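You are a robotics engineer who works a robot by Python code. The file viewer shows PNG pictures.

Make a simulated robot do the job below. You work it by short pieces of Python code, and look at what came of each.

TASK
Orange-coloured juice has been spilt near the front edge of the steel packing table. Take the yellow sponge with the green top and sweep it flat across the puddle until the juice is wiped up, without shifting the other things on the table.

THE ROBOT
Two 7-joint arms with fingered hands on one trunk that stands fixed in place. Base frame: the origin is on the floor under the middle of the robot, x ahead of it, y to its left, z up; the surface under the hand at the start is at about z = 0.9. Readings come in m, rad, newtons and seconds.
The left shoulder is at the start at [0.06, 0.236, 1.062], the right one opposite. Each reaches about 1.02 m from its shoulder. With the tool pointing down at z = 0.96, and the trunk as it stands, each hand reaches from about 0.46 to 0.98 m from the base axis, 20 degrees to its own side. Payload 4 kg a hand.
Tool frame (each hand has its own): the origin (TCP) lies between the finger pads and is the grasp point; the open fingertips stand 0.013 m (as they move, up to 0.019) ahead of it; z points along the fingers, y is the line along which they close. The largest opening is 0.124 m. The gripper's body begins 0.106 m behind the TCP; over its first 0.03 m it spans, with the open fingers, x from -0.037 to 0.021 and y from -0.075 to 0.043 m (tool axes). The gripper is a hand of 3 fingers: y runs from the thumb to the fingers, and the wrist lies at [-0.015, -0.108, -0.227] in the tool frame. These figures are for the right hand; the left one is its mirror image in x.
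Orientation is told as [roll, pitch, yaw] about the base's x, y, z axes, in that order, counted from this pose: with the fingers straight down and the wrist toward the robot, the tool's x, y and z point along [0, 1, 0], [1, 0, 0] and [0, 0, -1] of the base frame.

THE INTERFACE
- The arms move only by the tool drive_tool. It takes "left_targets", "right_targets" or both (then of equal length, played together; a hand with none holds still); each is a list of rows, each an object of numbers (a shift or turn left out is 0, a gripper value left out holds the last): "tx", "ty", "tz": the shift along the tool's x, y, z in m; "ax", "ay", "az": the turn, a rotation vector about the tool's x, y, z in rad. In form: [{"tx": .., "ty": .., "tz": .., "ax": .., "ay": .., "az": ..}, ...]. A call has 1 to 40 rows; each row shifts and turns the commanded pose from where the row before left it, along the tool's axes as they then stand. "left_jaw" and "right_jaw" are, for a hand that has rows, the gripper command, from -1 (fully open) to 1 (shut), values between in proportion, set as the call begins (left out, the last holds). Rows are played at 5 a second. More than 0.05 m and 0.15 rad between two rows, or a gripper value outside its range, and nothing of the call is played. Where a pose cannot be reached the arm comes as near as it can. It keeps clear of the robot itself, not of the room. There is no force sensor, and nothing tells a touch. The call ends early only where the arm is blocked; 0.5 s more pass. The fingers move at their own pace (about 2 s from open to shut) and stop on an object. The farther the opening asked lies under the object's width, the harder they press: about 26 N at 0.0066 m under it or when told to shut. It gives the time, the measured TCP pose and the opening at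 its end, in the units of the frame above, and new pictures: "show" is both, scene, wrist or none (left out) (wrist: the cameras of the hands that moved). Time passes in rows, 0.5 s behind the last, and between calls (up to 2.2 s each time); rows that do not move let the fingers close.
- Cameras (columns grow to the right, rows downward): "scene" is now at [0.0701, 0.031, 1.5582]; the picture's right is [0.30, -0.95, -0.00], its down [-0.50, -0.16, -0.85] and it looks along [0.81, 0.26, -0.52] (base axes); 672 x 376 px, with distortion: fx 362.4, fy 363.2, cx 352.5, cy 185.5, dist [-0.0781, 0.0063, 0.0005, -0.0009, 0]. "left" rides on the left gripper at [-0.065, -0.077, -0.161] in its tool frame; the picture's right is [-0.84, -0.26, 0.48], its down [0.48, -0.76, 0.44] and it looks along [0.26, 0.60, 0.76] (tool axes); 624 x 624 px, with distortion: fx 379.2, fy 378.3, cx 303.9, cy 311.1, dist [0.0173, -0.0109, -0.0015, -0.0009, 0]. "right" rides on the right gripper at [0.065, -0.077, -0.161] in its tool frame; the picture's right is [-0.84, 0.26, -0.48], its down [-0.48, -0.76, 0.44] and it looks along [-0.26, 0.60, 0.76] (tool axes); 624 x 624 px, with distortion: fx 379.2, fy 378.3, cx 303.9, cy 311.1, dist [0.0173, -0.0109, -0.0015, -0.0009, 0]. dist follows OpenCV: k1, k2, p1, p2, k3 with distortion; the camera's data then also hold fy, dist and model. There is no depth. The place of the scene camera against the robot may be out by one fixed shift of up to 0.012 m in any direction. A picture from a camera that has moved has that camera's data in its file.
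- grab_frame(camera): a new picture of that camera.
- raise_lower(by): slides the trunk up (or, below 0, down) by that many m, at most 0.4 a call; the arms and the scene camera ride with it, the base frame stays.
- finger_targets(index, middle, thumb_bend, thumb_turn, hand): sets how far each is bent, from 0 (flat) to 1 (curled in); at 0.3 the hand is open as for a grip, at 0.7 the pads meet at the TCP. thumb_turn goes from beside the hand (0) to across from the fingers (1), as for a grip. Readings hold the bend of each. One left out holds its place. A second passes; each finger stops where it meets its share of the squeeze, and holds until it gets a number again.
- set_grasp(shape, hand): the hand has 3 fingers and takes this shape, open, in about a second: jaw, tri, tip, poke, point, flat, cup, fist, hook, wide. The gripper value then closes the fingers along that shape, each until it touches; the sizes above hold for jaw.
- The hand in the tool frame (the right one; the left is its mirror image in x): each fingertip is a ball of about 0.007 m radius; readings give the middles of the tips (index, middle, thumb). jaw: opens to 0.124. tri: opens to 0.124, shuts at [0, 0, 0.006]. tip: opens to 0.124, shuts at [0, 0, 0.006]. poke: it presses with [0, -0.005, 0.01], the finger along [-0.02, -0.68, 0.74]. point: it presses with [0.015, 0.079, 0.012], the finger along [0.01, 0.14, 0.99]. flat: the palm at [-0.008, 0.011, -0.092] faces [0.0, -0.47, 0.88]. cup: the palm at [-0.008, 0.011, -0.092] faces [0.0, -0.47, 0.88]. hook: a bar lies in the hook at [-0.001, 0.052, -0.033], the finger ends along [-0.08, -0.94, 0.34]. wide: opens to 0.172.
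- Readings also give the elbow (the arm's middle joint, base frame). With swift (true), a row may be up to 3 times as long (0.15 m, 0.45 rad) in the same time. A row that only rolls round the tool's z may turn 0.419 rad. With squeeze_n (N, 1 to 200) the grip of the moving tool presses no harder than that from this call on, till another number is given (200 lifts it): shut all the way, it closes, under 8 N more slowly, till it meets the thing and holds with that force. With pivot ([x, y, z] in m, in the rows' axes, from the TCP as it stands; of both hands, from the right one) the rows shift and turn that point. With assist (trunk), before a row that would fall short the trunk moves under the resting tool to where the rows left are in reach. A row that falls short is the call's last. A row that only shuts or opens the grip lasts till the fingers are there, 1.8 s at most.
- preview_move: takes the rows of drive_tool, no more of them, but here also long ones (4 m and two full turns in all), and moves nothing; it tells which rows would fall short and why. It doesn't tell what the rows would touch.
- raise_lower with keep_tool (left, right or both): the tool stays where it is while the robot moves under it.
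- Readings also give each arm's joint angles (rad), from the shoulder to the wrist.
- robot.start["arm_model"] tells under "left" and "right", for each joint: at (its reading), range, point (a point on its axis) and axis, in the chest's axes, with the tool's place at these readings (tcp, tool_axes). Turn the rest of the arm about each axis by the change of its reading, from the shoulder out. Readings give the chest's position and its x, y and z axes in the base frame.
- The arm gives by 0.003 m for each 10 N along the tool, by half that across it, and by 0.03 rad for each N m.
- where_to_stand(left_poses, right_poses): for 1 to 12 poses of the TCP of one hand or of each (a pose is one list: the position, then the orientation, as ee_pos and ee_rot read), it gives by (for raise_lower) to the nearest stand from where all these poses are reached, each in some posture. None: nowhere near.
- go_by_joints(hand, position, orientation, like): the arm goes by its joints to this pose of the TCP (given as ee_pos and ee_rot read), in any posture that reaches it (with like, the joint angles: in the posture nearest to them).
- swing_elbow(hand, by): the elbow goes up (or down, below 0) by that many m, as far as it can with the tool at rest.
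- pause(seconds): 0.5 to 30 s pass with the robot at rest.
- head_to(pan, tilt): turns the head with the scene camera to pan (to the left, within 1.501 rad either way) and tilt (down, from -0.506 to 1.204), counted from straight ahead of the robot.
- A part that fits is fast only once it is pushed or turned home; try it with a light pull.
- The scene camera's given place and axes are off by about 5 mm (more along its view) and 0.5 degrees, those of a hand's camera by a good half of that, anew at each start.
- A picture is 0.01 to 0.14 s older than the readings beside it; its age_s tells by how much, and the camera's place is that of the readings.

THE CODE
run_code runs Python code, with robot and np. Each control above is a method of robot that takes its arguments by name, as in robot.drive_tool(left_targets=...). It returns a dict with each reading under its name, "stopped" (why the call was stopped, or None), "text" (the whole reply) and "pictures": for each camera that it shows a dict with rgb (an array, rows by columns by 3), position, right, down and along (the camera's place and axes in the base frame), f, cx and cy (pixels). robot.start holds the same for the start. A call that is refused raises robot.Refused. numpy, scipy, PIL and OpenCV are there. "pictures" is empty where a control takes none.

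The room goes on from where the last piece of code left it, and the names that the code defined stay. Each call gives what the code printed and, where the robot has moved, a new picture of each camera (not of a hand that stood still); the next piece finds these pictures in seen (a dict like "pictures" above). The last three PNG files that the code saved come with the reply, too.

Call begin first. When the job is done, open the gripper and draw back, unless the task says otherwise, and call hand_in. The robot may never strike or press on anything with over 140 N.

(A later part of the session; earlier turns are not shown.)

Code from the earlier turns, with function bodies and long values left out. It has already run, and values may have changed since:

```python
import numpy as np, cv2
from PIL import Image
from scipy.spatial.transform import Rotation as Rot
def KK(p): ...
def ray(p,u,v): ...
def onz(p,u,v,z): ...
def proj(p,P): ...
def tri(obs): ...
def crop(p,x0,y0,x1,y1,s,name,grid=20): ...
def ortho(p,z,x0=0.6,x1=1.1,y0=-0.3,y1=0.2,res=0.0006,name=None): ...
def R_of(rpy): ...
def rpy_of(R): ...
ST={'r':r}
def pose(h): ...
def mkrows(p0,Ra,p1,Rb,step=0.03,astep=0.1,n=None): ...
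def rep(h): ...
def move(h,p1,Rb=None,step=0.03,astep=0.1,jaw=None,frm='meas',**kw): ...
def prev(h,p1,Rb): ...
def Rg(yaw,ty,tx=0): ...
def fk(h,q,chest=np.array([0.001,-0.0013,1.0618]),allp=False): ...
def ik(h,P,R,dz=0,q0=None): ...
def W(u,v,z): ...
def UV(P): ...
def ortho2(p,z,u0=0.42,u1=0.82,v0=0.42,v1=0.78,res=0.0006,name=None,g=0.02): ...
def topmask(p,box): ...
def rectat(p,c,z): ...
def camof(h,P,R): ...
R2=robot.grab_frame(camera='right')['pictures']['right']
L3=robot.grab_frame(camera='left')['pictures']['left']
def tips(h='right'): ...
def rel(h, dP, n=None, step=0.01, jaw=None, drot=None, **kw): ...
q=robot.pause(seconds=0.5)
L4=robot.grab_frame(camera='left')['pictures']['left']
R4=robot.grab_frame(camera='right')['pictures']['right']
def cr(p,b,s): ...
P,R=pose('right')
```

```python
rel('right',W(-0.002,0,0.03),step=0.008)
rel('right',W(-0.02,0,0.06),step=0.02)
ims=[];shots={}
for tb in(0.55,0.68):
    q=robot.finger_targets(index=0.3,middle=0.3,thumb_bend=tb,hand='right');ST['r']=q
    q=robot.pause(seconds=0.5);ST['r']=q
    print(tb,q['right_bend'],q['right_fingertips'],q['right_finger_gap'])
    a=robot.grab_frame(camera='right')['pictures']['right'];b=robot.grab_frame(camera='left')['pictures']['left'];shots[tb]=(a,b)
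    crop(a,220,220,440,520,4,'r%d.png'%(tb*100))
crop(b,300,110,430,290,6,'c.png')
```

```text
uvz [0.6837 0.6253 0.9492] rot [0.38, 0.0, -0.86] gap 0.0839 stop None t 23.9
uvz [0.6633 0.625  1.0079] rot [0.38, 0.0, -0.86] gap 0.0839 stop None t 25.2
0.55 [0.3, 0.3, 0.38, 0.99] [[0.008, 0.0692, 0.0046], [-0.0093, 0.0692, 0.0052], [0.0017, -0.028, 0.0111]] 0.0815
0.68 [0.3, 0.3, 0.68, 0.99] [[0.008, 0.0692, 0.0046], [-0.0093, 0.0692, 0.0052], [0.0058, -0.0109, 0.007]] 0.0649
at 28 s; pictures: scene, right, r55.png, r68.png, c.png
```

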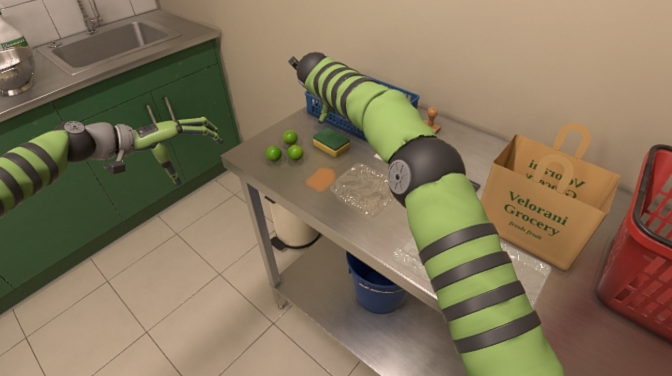

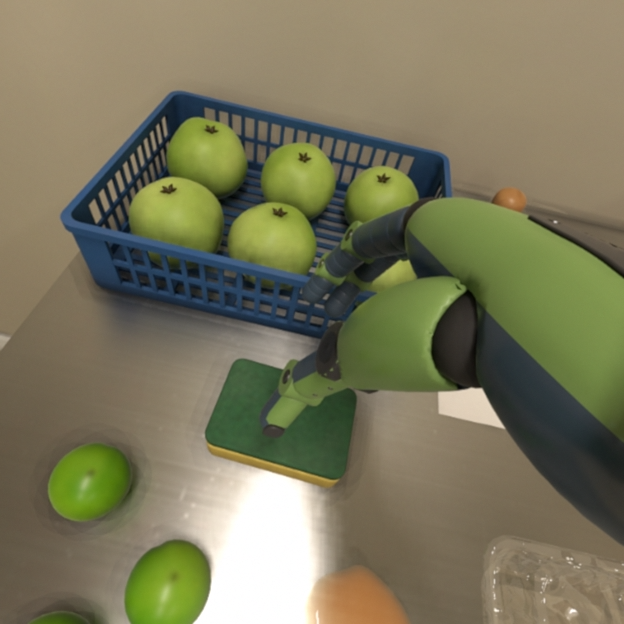

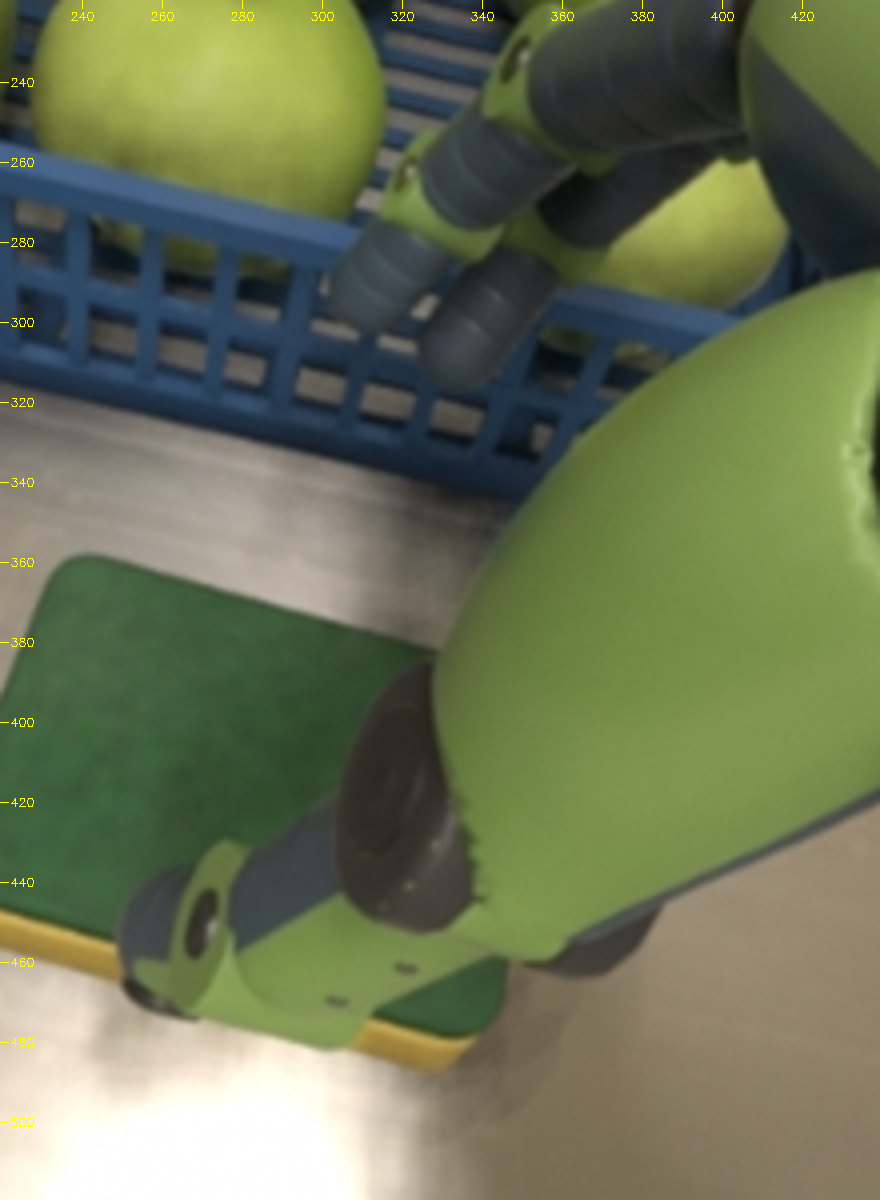

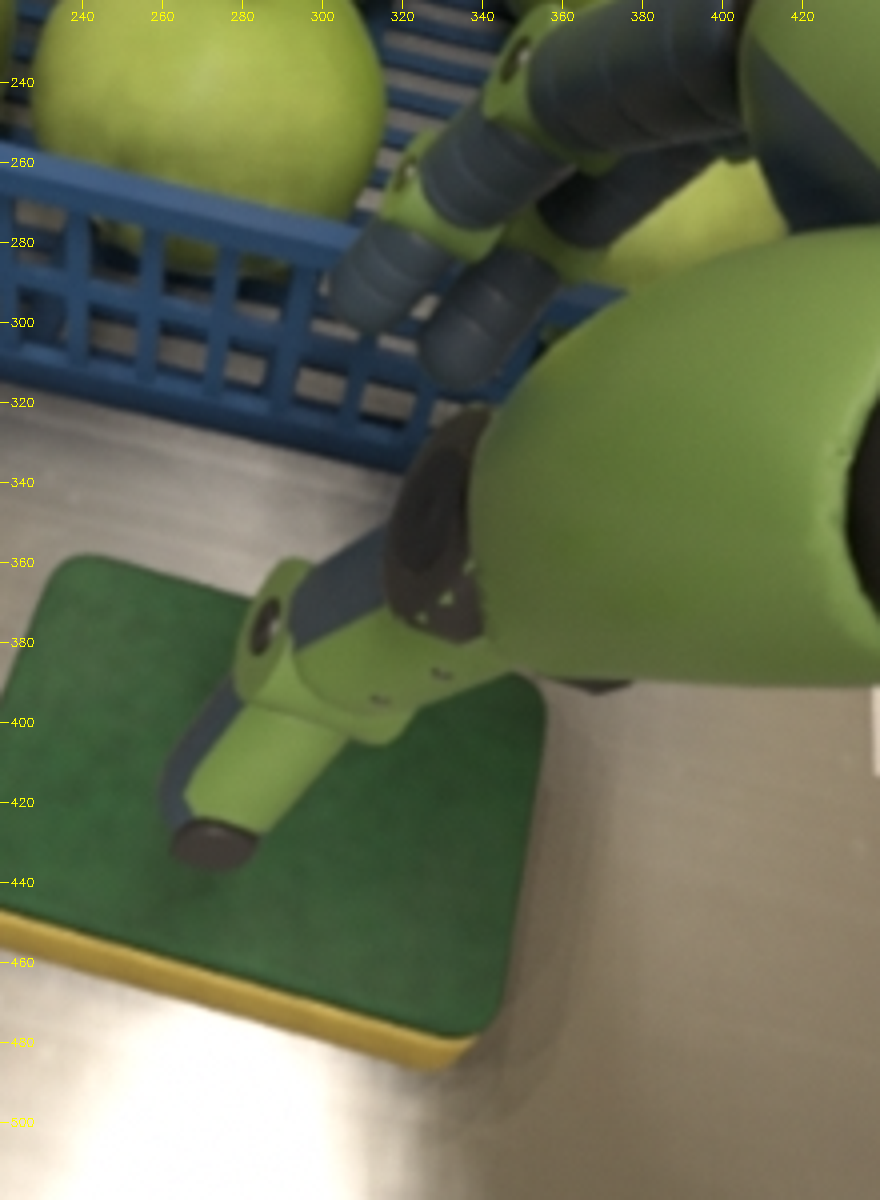

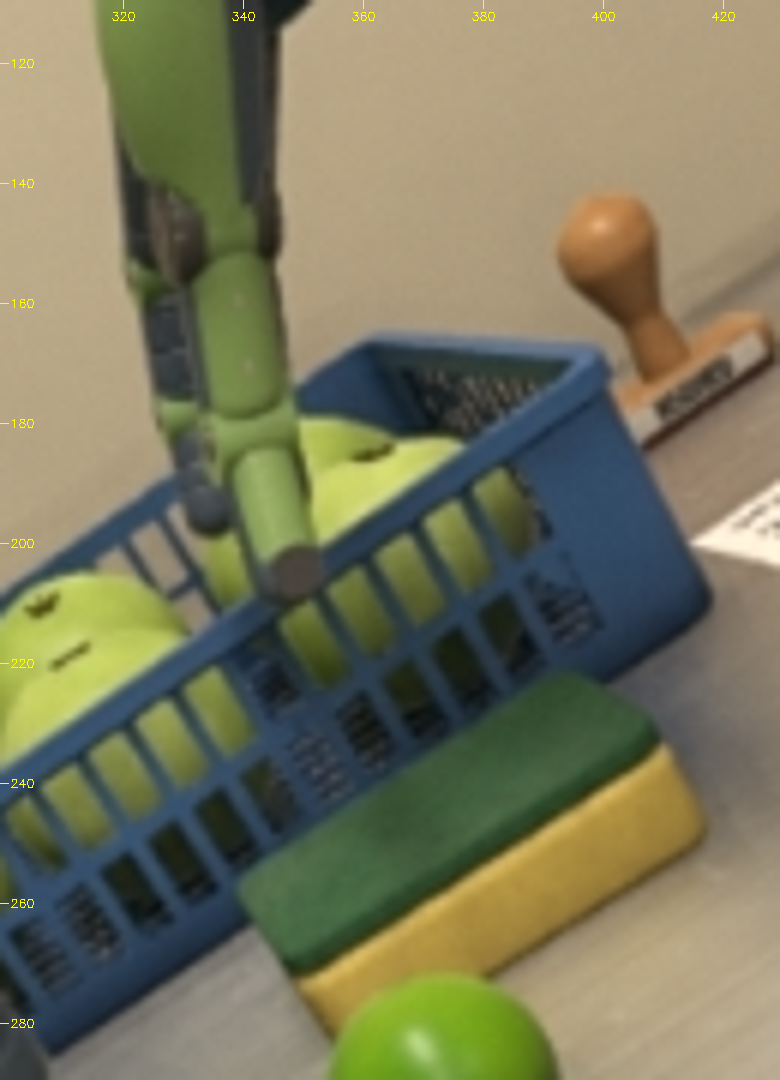

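```python
ims=[]
def shot(tag):
    q=robot.pause(seconds=0.5);ST['r']=q
    print(tag,q['right_bend'],q['right_fingertips'],q['right_finger_gap'])
    a=robot.grab_frame(camera='right')['pictures']['right'];b=robot.grab_frame(camera='left')['pictures']['left'];shots[tag]=(a,b)
    ims.append(np.vstack([cr(a,(220,220,420,560),2),cr(b,(300,110,400,230),4)]))
for sh in('tri','tip','jaw'):
    robot.set_grasp(shape=sh,hand='right')
    rel('right',[0,0,0],n=1,jaw=-0.34 if sh=='jaw' else -0.1)
    shot(sh)
robot.finger_targets(index=0.3,middle=0.3,thumb_bend=0.55,hand='right');shot('ft')
Image.fromarray(np.hstack(ims)).save('a.png')
```

```text
uvz [0.6632 0.6249 1.0082] rot [0.38, 0.0, -0.86] gap 0.0679 stop None t 31.1
tri [0.48, 0.48, 0.48, 1.0] [[0.0096, 0.0411, 0.0045], [-0.0096, 0.0404, 0.0051], [-0.0001, -0.0414, 0.0059]] 0.0678
uvz [0.6632 0.6249 1.0082] rot [0.38, 0.0, -0.86] gap 0.0564 stop None t 34.3
tip [0.48, 0.93, 0.48, 1.0] [[0.0001, 0.0408, 0.0041], [-0.0084, -0.008, -0.0584], [0.0002, -0.0414, 0.0056]] 0.068
uvz [0.6632 0.6249 1.0082] rot [0.38, 0.0, -0.86] gap 0.0835 stop None t 37.5
jaw [0.44, 0.44, 0.43, 0.99] [[0.0083, 0.0479, 0.005], [-0.0092, 0.0478, 0.005], [0.0005, -0.0489, 0.0042]] 0.0831
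ft [0.3, 0.3, 0.16, 0.99] [[0.0083, 0.0686, 0.0046], [-0.0085, 0.0675, 0.0043], [0.003, -0.0217, 0.0116]] 0.0757
at 40 s; pictures: scene, right, a.png
```

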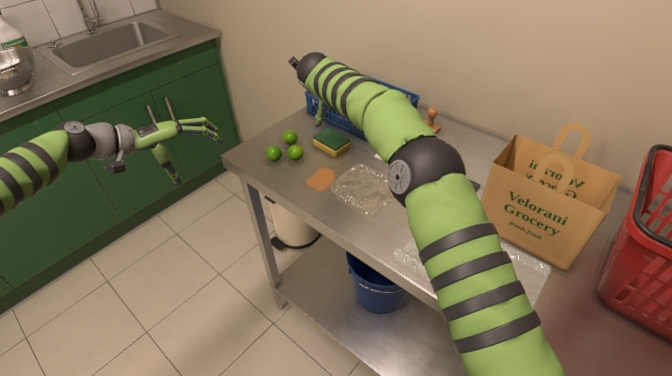

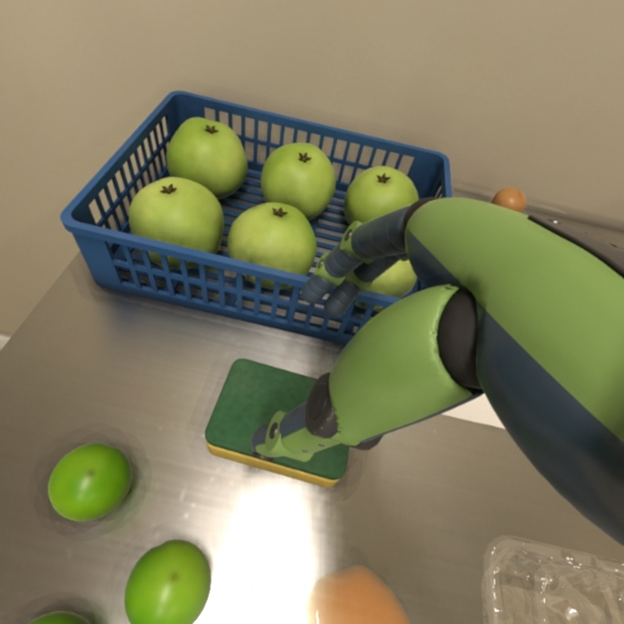

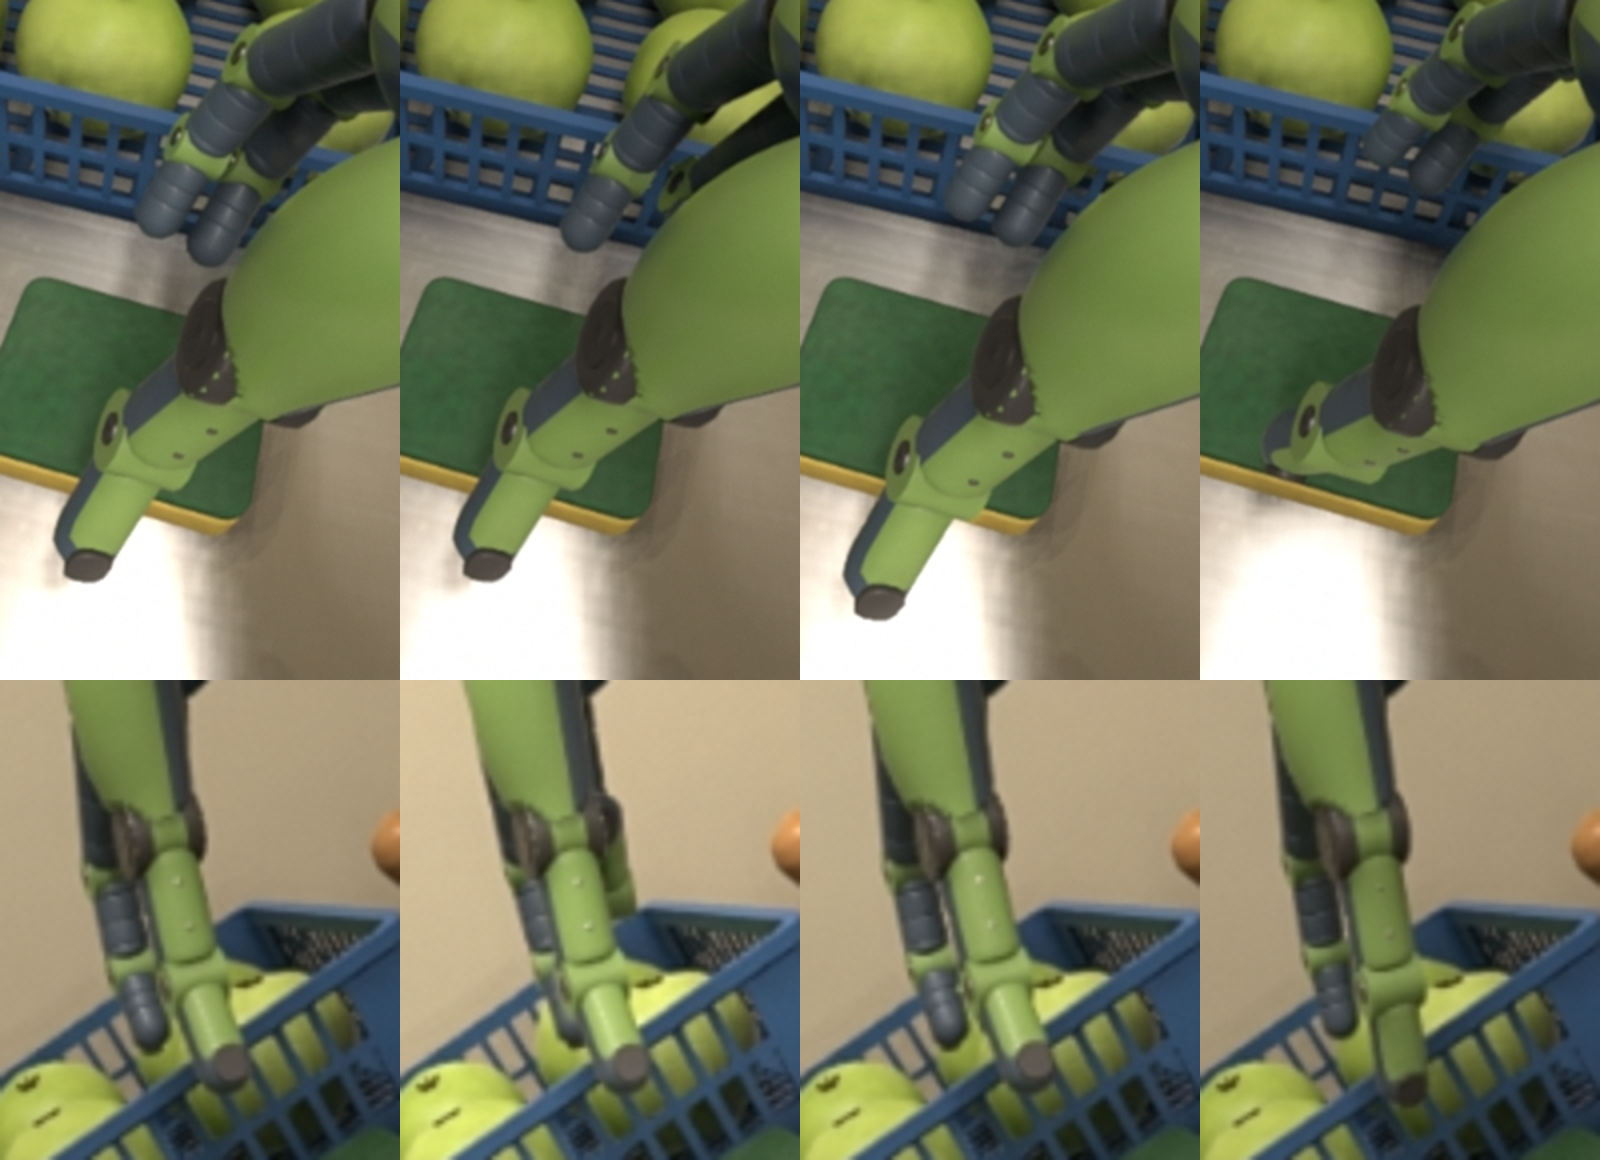

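```python
ims=[]
for tb in(0.22,0.19,0.16,0.13):
    robot.finger_targets(thumb_bend=tb,hand='right');shot('t%.2f'%tb)
Image.fromarray(np.hstack(ims)).save('a.png')
```

```text
t0.22 [0.3, 0.3, 0.33, 0.99] [[0.0083, 0.0686, 0.0046], [-0.0085, 0.0675, 0.0043], [-0.0012, -0.0671, 0.0026]] 0.1217
t0.19 [0.3, 0.3, 0.39, 0.99] [[0.0083, 0.0686, 0.0046], [-0.0085, 0.0675, 0.0043], [-0.002, -0.0672, 0.0021]] 0.121
t0.16 [0.3, 0.3, 0.19, 0.99] [[0.0083, 0.0686, 0.0046], [-0.0085, 0.0675, 0.0043], [-0.002, -0.065, 0.0031]] 0.1194
t0.13 [0.3, 0.3, 0.35, 0.99] [[0.0083, 0.0686, 0.0046], [-0.0085, 0.0675, 0.0043], [-0.0019, -0.0641, 0.0023]] 0.1181
at 46 s; pictures: scene, right, a.png
```

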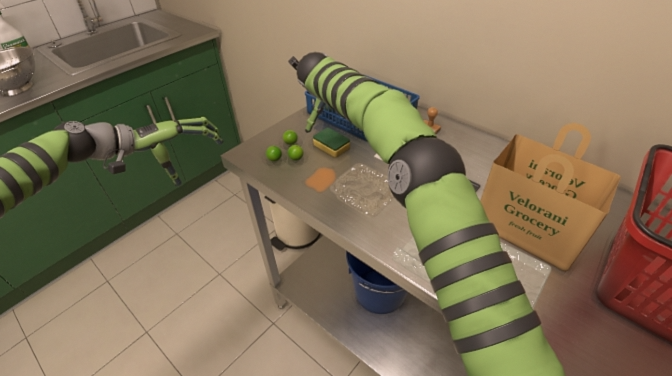

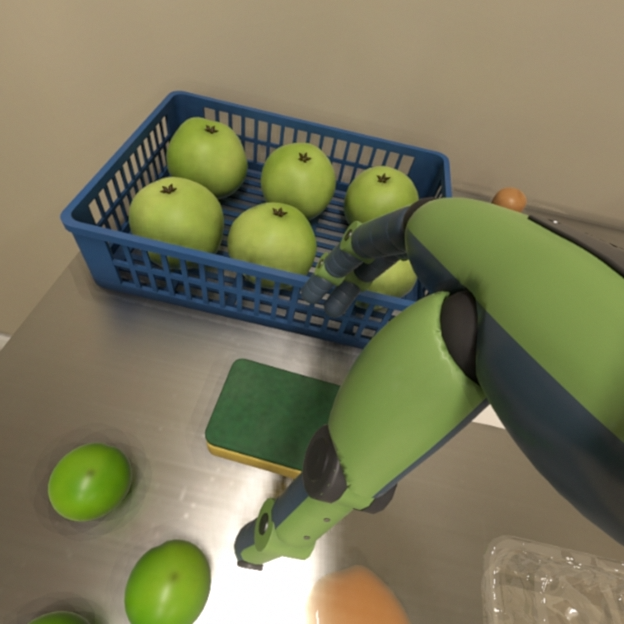

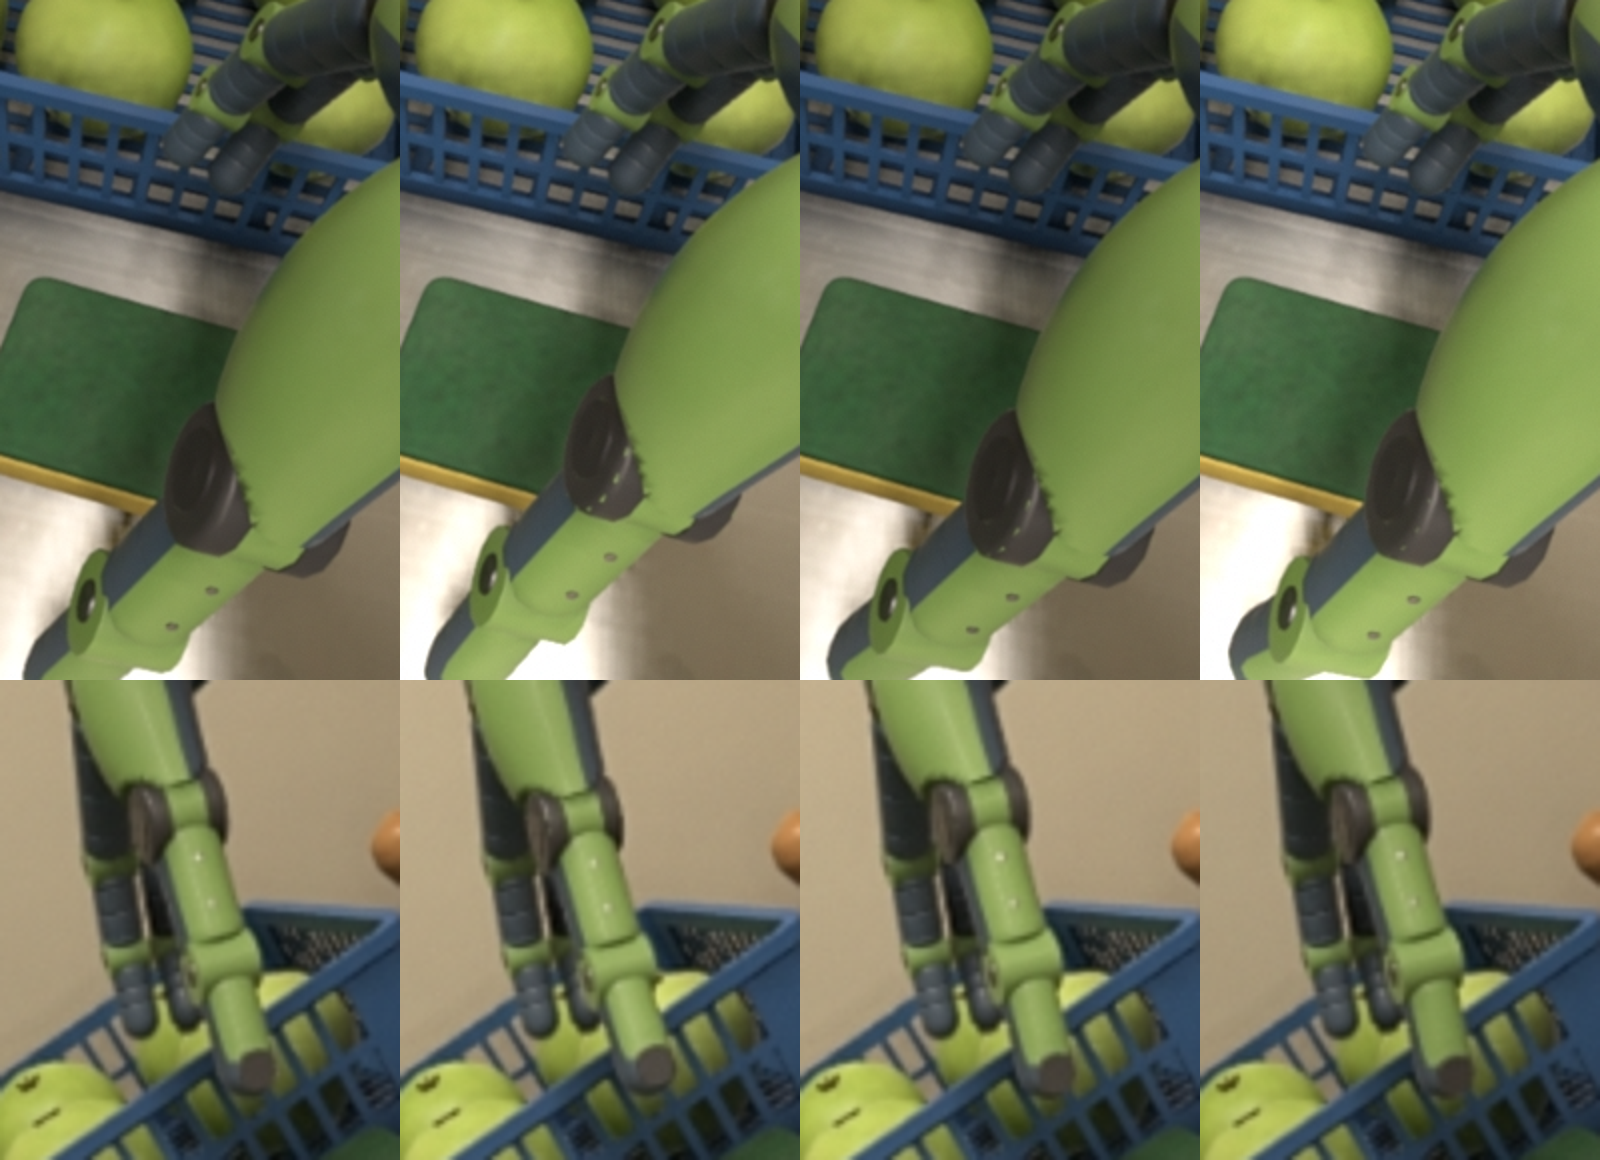

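```python
ims=[]
for tb in(0.40,0.45,0.50,0.55,0.60):
    robot.finger_targets(thumb_bend=tb,hand='right');shot('t%.2f'%tb)
Image.fromarray(np.hstack(ims)).save('a.png')
```

```text
t0.40 [0.3, 0.3, 0.06, 0.99] [[0.0083, 0.0686, 0.0046], [-0.0085, 0.0675, 0.0043], [0.0004, -0.0532, 0.0069]] 0.1067
t0.45 [0.3, 0.3, 0.39, 0.99] [[0.0083, 0.0686, 0.0046], [-0.0085, 0.0675, 0.0043], [-0.0003, -0.0438, 0.0091]] 0.0982
t0.50 [0.3, 0.3, 0.39, 0.99] [[0.0083, 0.0686, 0.0046], [-0.0085, 0.0675, 0.0043], [0.0033, -0.0247, 0.0109]] 0.0787
t0.55 [0.3, 0.3, 0.38, 0.99] [[0.0083, 0.0686, 0.0046], [-0.0085, 0.0675, 0.0043], [0.0031, -0.0282, 0.0093]] 0.0821
t0.60 [0.3, 0.3, 0.59, 0.99] [[0.0083, 0.0686, 0.0046], [-0.0085, 0.0675, 0.0043], [0.0029, -0.023, 0.0083]] 0.077
at 55 s; pictures: scene, right, a.png
```

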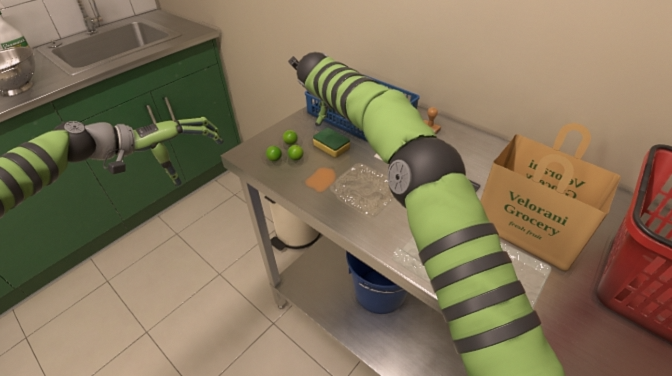

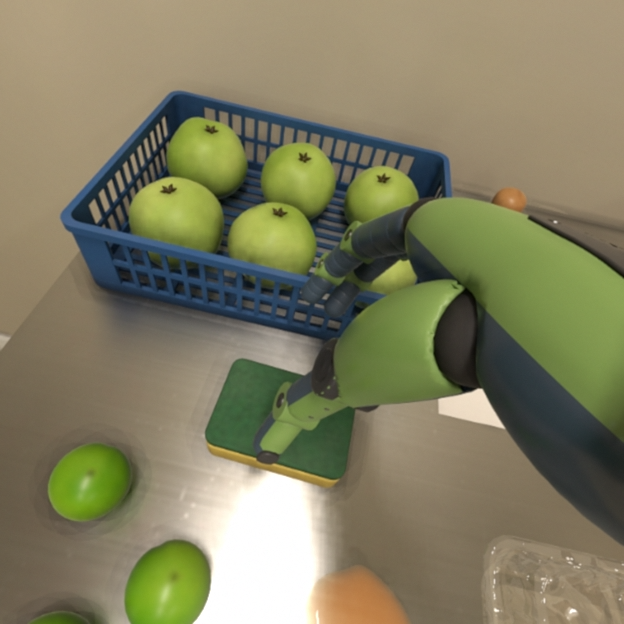

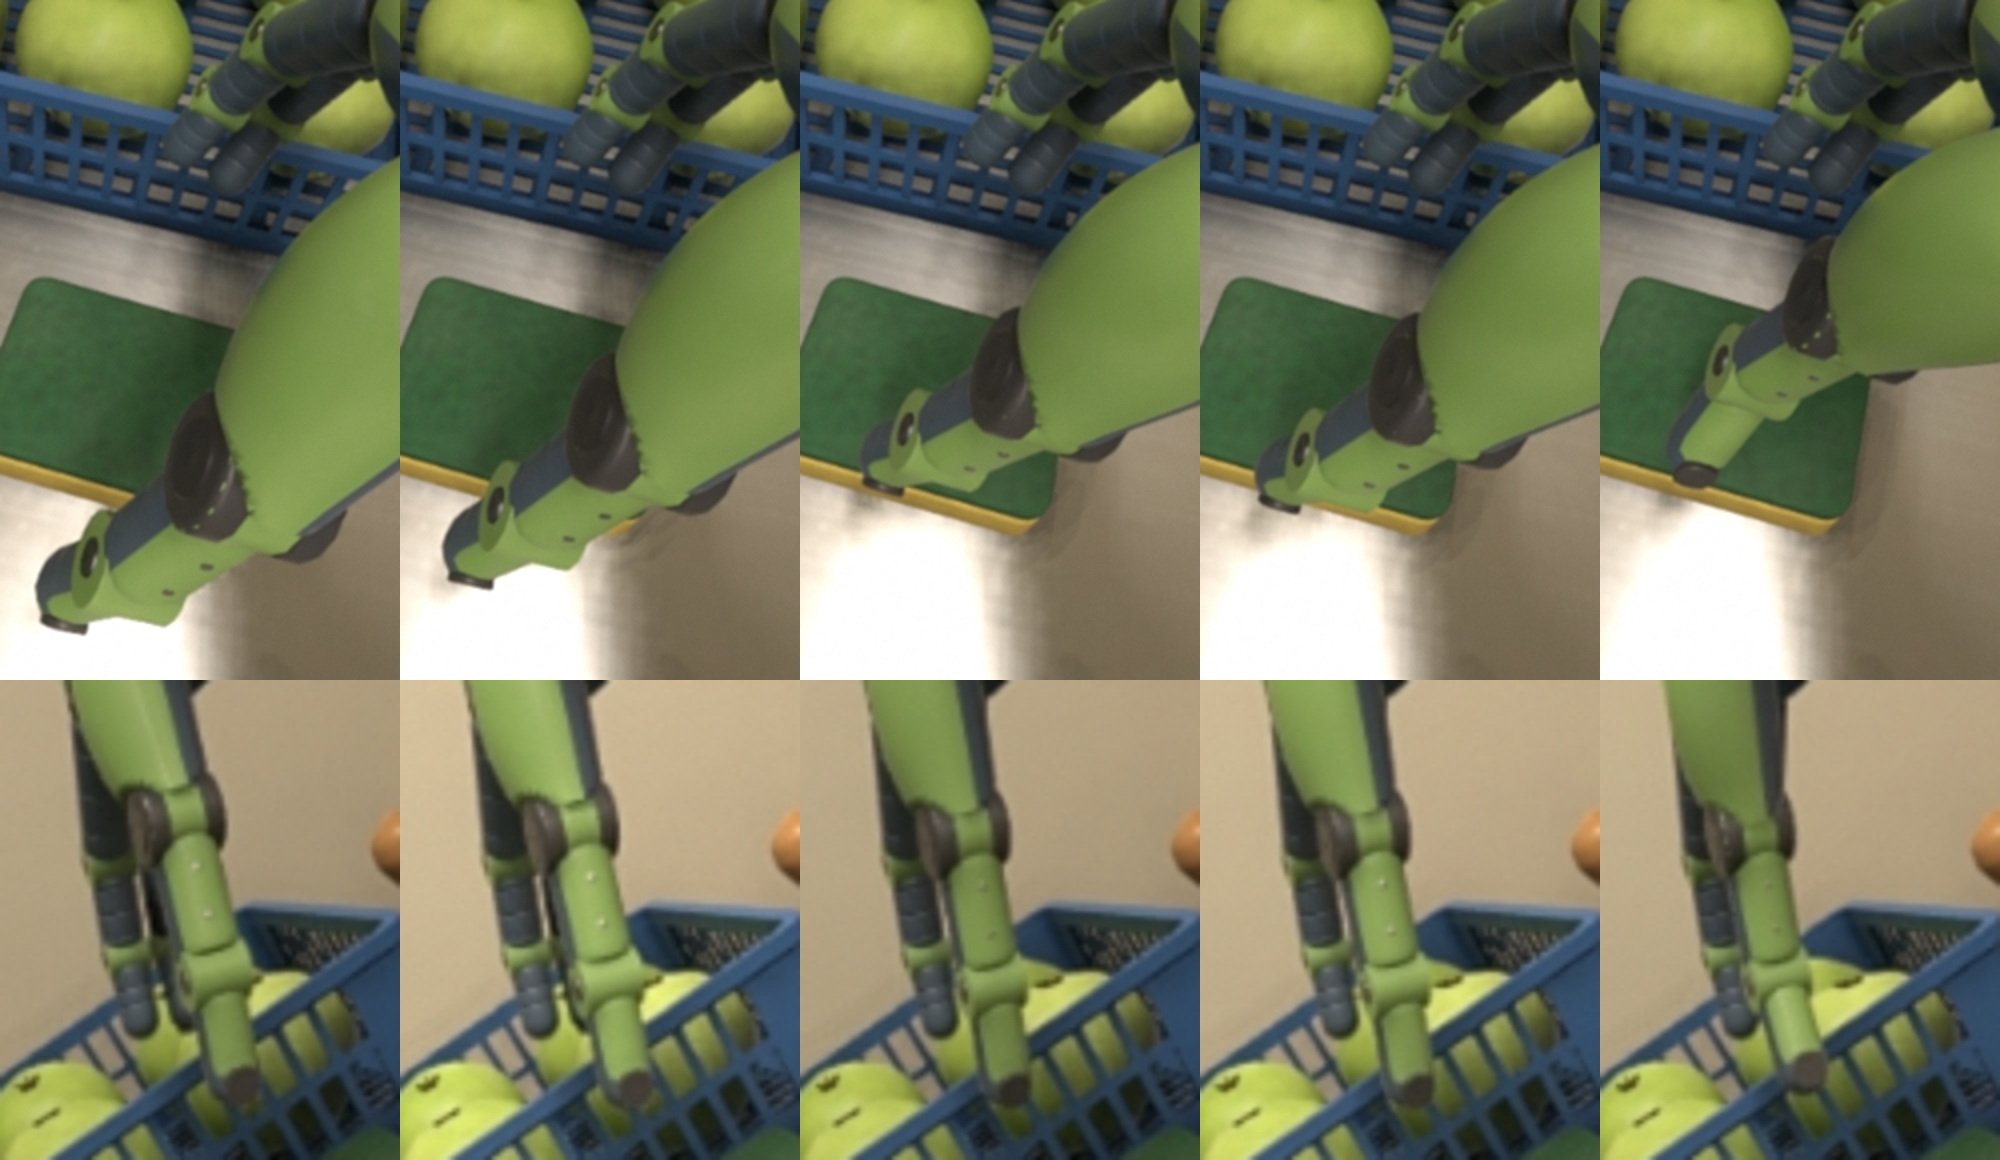

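```python
def rd(tag,q):
    ST['r']=q;print(tag,q['time_s'],q['right_bend'],q['right_fingertips'],q['right_finger_gap'],q['stopped'])
rd('0.5',robot.finger_targets(thumb_bend=0.5,hand='right'))
for i in range(3): rd('p',robot.pause(seconds=0.7))
ims=[];shot('a')
rd('close',robot.finger_targets(index=0.5,middle=0.5,hand='right'))
for i in range(2): rd('p',robot.pause(seconds=0.7))
shot('b')
rd('open',robot.finger_targets(index=0.3,middle=0.3,hand='right'))
for i in range(2): rd('p',robot.pause(seconds=0.7))
shot('c')
Image.fromarray(np.hstack(ims)).save('a.png')
```

```text
0.5 56.7 [0.3, 0.3, 0.39, 0.99] [[0.0083, 0.0686, 0.0046], [-0.0085, 0.0675, 0.0043], [0.0021, -0.0325, 0.0117]] 0.0855 None
p 57.4 [0.3, 0.3, 0.08, 0.99] [[0.0083, 0.0686, 0.0046], [-0.0085, 0.0675, 0.0043], [0.0037, -0.0244, 0.0103]] 0.0781 None
p 58.1 [0.3, 0.3, 0.4, 0.99] [[0.0083, 0.0686, 0.0046], [-0.0085, 0.0675, 0.0043], [0.0025, -0.0239, 0.0129]] 0.0767 None
p 58.8 [0.3, 0.3, 0.37, 0.99] [[0.0083, 0.0686, 0.0046], [-0.0085, 0.0675, 0.0043], [0.0017, -0.0363, 0.0085]] 0.0897 None
a [0.3, 0.3, 0.39, 0.99] [[0.0083, 0.0686, 0.0046], [-0.0085, 0.0675, 0.0043], [0.002, -0.0286, 0.011]] 0.0827
close 60.5 [0.5, 0.5, 0.49, 0.99] [[0.0083, 0.0371, 0.0051], [-0.0091, 0.0379, 0.0055], [0.0007, -0.0378, 0.0074]] 0.0619 None
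p 61.2 [0.5, 0.5, 0.5, 0.99] [[0.0083, 0.0371, 0.0051], [-0.0091, 0.0379, 0.0055], [0.001, -0.0398, 0.0062]] 0.0637 None
p 61.9 [0.5, 0.5, 0.5, 0.99] [[0.0083, 0.0371, 0.0051], [-0.0091, 0.0379, 0.0055], [0.001, -0.0398, 0.0062]] 0.0637 None
b [0.5, 0.5, 0.5, 0.99] [[0.0083, 0.0371, 0.0051], [-0.0091, 0.0379, 0.0055], [0.001, -0.0398, 0.0062]] 0.0637
open 63.8 [0.3, 0.3, 0.38, 0.99] [[0.0081, 0.0676, 0.0046], [-0.0093, 0.069, 0.0051], [0.002, -0.0351, 0.0104]] 0.0888 None
p 64.5 [0.3, 0.3, 0.34, 0.99] [[0.0081, 0.0676, 0.0046], [-0.0093, 0.069, 0.0051], [0.0033, -0.0275, 0.0105]] 0.0805 None
p 65.2 [0.3, 0.3, 0.32, 0.99] [[0.0081, 0.0676, 0.0046], [-0.0093, 0.069, 0.0051], [0.0045, -0.0188, 0.0106]] 0.0726 None
c [0.3, 0.3, 0.52, 0.99] [[0.0081, 0.0676, 0.0046], [-0.0093, 0.069, 0.0051], [0.003, -0.0267, 0.0098]] 0.081
at 66 s; pictures: scene, right, a.png
```

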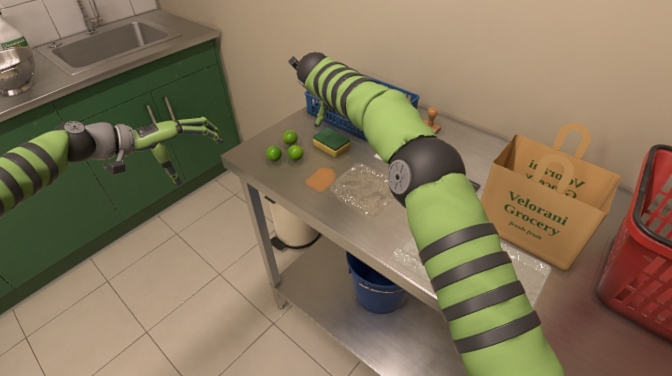

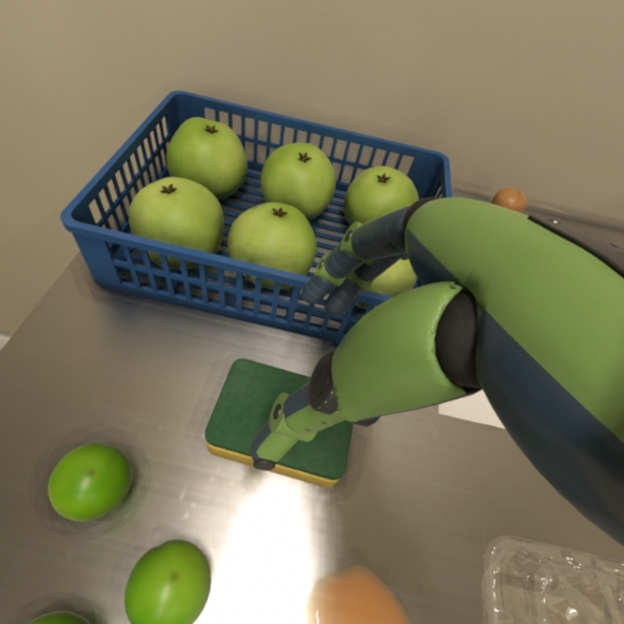

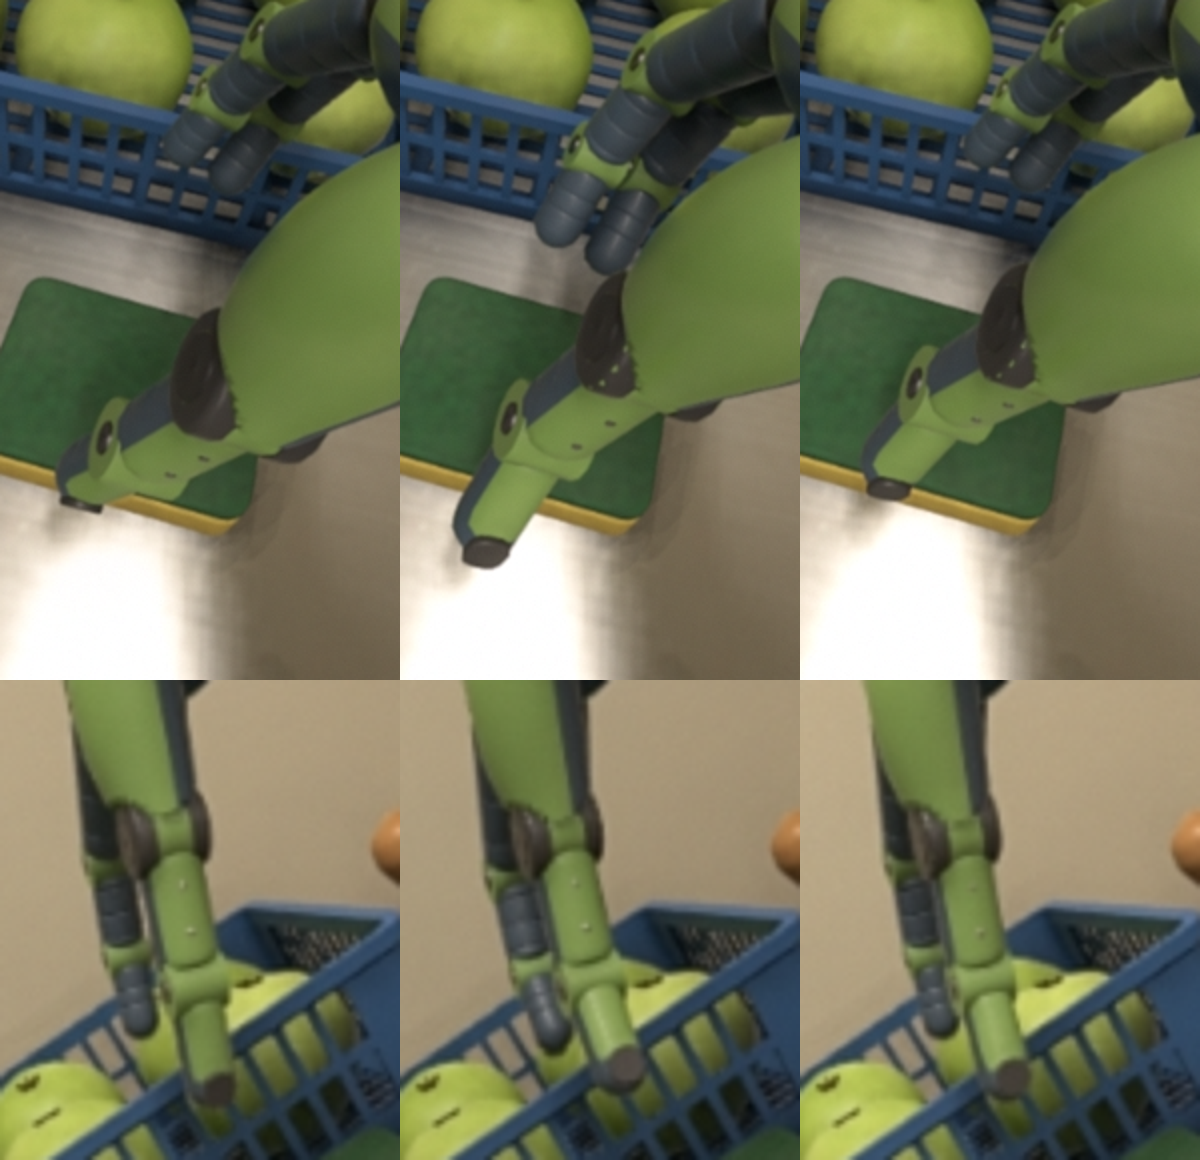

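```python
rd('jaw',robot.set_grasp(shape='jaw',hand='right'))
rel('right',[0,0,0],n=1,jaw=-0.62)
RG=Rg(-49,21,-3)
P,R=pose('right')
dr=Rot.from_matrix(RG@R.T).as_rotvec()
rel('right',W(0.6775,0.6255,0.96)-P,drot=dr,step=0.012)
q=robot.pause(seconds=0.5);rd('p',q);print(UV(pose('right')[0]),UV(tips()),rpy_of(RG),q['right_ee_rot'])
R5=robot.grab_frame(camera='right')['pictures']['right']
ortho2(R5,0.927,u0=0.6,u1=0.8,v0=0.52,v1=0.74,res=0.0004,name='a.png')
```

```text
jaw 66.6 [0.3, 0.3, 0.34, 0.98] [[0.008, 0.0691, 0.005], [-0.0093, 0.069, 0.0051], [-0.0001, -0.069, 0.0024]] 0.1177 None
uvz [0.6632 0.6249 1.0082] rot [0.38, 0.0, -0.86] gap 0.0966 stop None t 68.1
uvz [0.6776 0.6261 0.9602] rot [0.368, -0.042, -0.869] gap 0.0998 stop None t 69.6
p 70.1 [0.38, 0.38, 0.37, 0.99] [[0.0071, 0.0566, 0.0047], [-0.0085, 0.0566, 0.005], [-0.0001, -0.0581, 0.0045]] 0.0998 None
[0.6776 0.6261 0.9599] [[0.7347 0.6297 0.9604]
 [0.7338 0.6153 0.9546]
 [0.6201 0.6325 0.9532]] [ 0.3669782  -0.04887929 -0.87399039] [0.368, -0.042, -0.869]
at 70 s; pictures: scene, right, a.png
```

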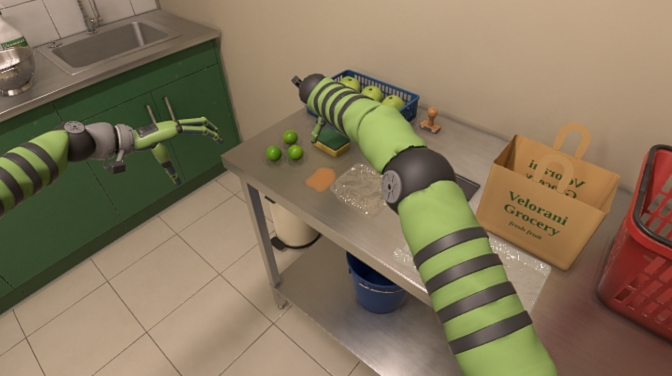

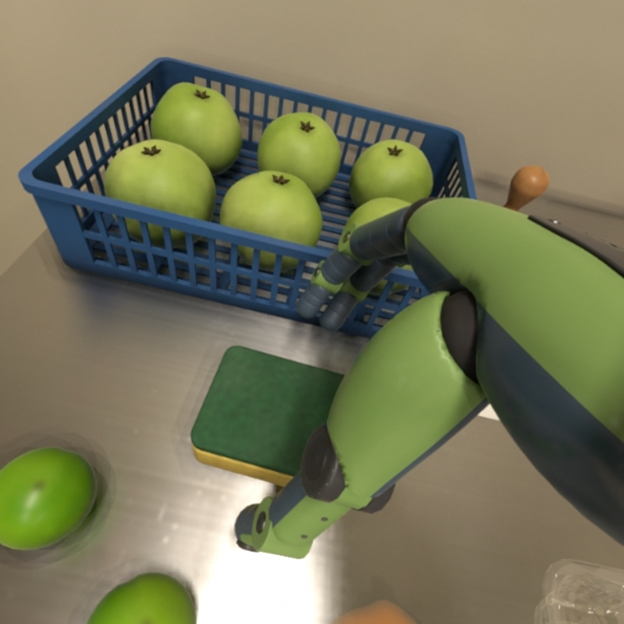

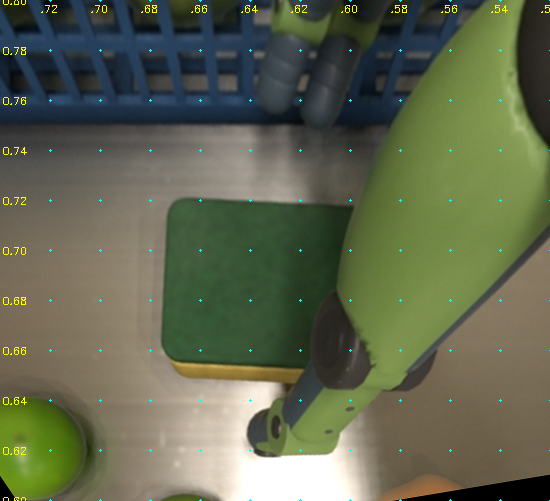

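```python
ims=[]
for i in range(5):
    rd('p',robot.pause(seconds=0.6));a=robot.grab_frame(camera='right')['pictures']['right'];ims.append(cr(a,(220,380,420,590),1))
Image.fromarray(np.hstack(ims)).save('a.png')
```

```text
p 70.7 [0.38, 0.38, 0.37, 0.99] [[0.0071, 0.0566, 0.0047], [-0.0085, 0.0566, 0.005], [-0.0001, -0.0581, 0.0045]] 0.0998 None
p 71.3 [0.38, 0.38, 0.37, 0.99] [[0.0071, 0.0566, 0.0047], [-0.0085, 0.0566, 0.005], [-0.0001, -0.0581, 0.0045]] 0.0998 None
p 71.9 [0.38, 0.38, 0.37, 0.99] [[0.0071, 0.0566, 0.0047], [-0.0085, 0.0566, 0.005], [-0.0001, -0.0581, 0.0045]] 0.0998 None
p 72.5 [0.38, 0.38, 0.37, 0.99] [[0.0071, 0.0566, 0.0047], [-0.0085, 0.0566, 0.005], [-0.0001, -0.0581, 0.0045]] 0.0998 None
p 73.1 [0.38, 0.38, 0.37, 0.99] [[0.0071, 0.0566, 0.0047], [-0.0085, 0.0566, 0.005], [-0.0001, -0.0581, 0.0045]] 0.0998 None
at 73 s; pictures: scene, a.png
```

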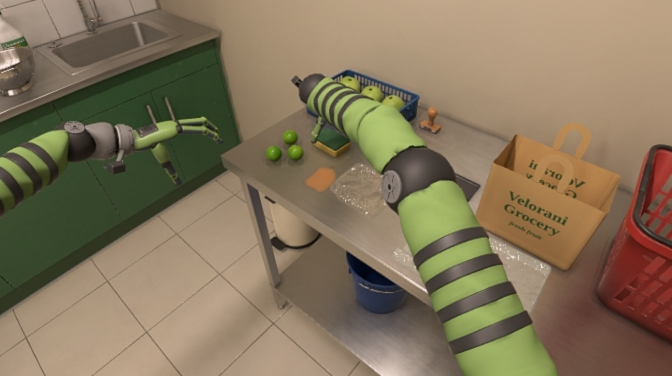

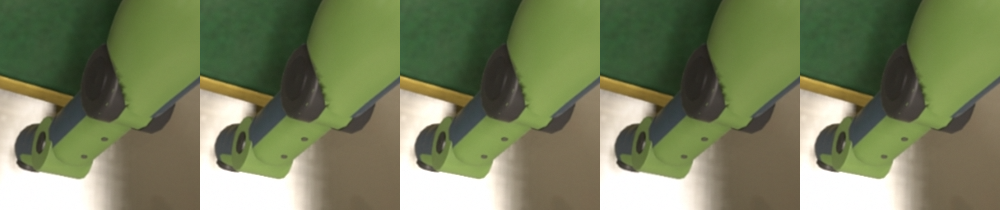

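```python
rel('right',W(0,0,-0.041),step=0.007)
q=robot.pause(seconds=0.5);rd('p',q);print(UV(pose('right')[0]),UV(tips()))
La=robot.grab_frame(camera='left')['pictures']['left']
rel('right',[0,0,0],n=6,jaw=1,squeeze_n=10)
q=robot.pause(seconds=1.0);rd('p',q);print(UV(pose('right')[0]),UV(tips()))
Lb=robot.grab_frame(camera='left')['pictures']['left']
Image.fromarray(np.hstack([cr(La,(330,205,430,295),7),cr(Lb,(330,205,430,295),7)])).save('b.png')
```

```text
uvz [0.6764 0.6262 0.9184] rot [0.368, -0.042, -0.869] gap 0.0998 stop None t 74.7
p 75.2 [0.38, 0.38, 0.37, 0.99] [[0.0071, 0.0566, 0.0047], [-0.0085, 0.0566, 0.005], [-0.0001, -0.0581, 0.0045]] 0.0998 None
[0.6764 0.6262 0.9188] [[0.7335 0.6298 0.9193]
 [0.7326 0.6154 0.9135]
 [0.6189 0.6326 0.9121]]
uvz [0.678  0.6272 0.9202] rot [0.368, -0.042, -0.869] gap 0.0552 stop None t 77.8
p 78.9 [0.63, 0.61, 0.44, 0.99] [[0.0088, 0.0176, 0.0042], [-0.0092, 0.0192, 0.0062], [-0.0005, -0.0493, 0.0038]] 0.0514 None
[0.678  0.6272 0.9205] [[0.6964 0.6354 0.9205]
 [0.6969 0.6192 0.9122]
 [0.6291 0.6323 0.9148]]
at 79 s; pictures: scene, right, b.png
```

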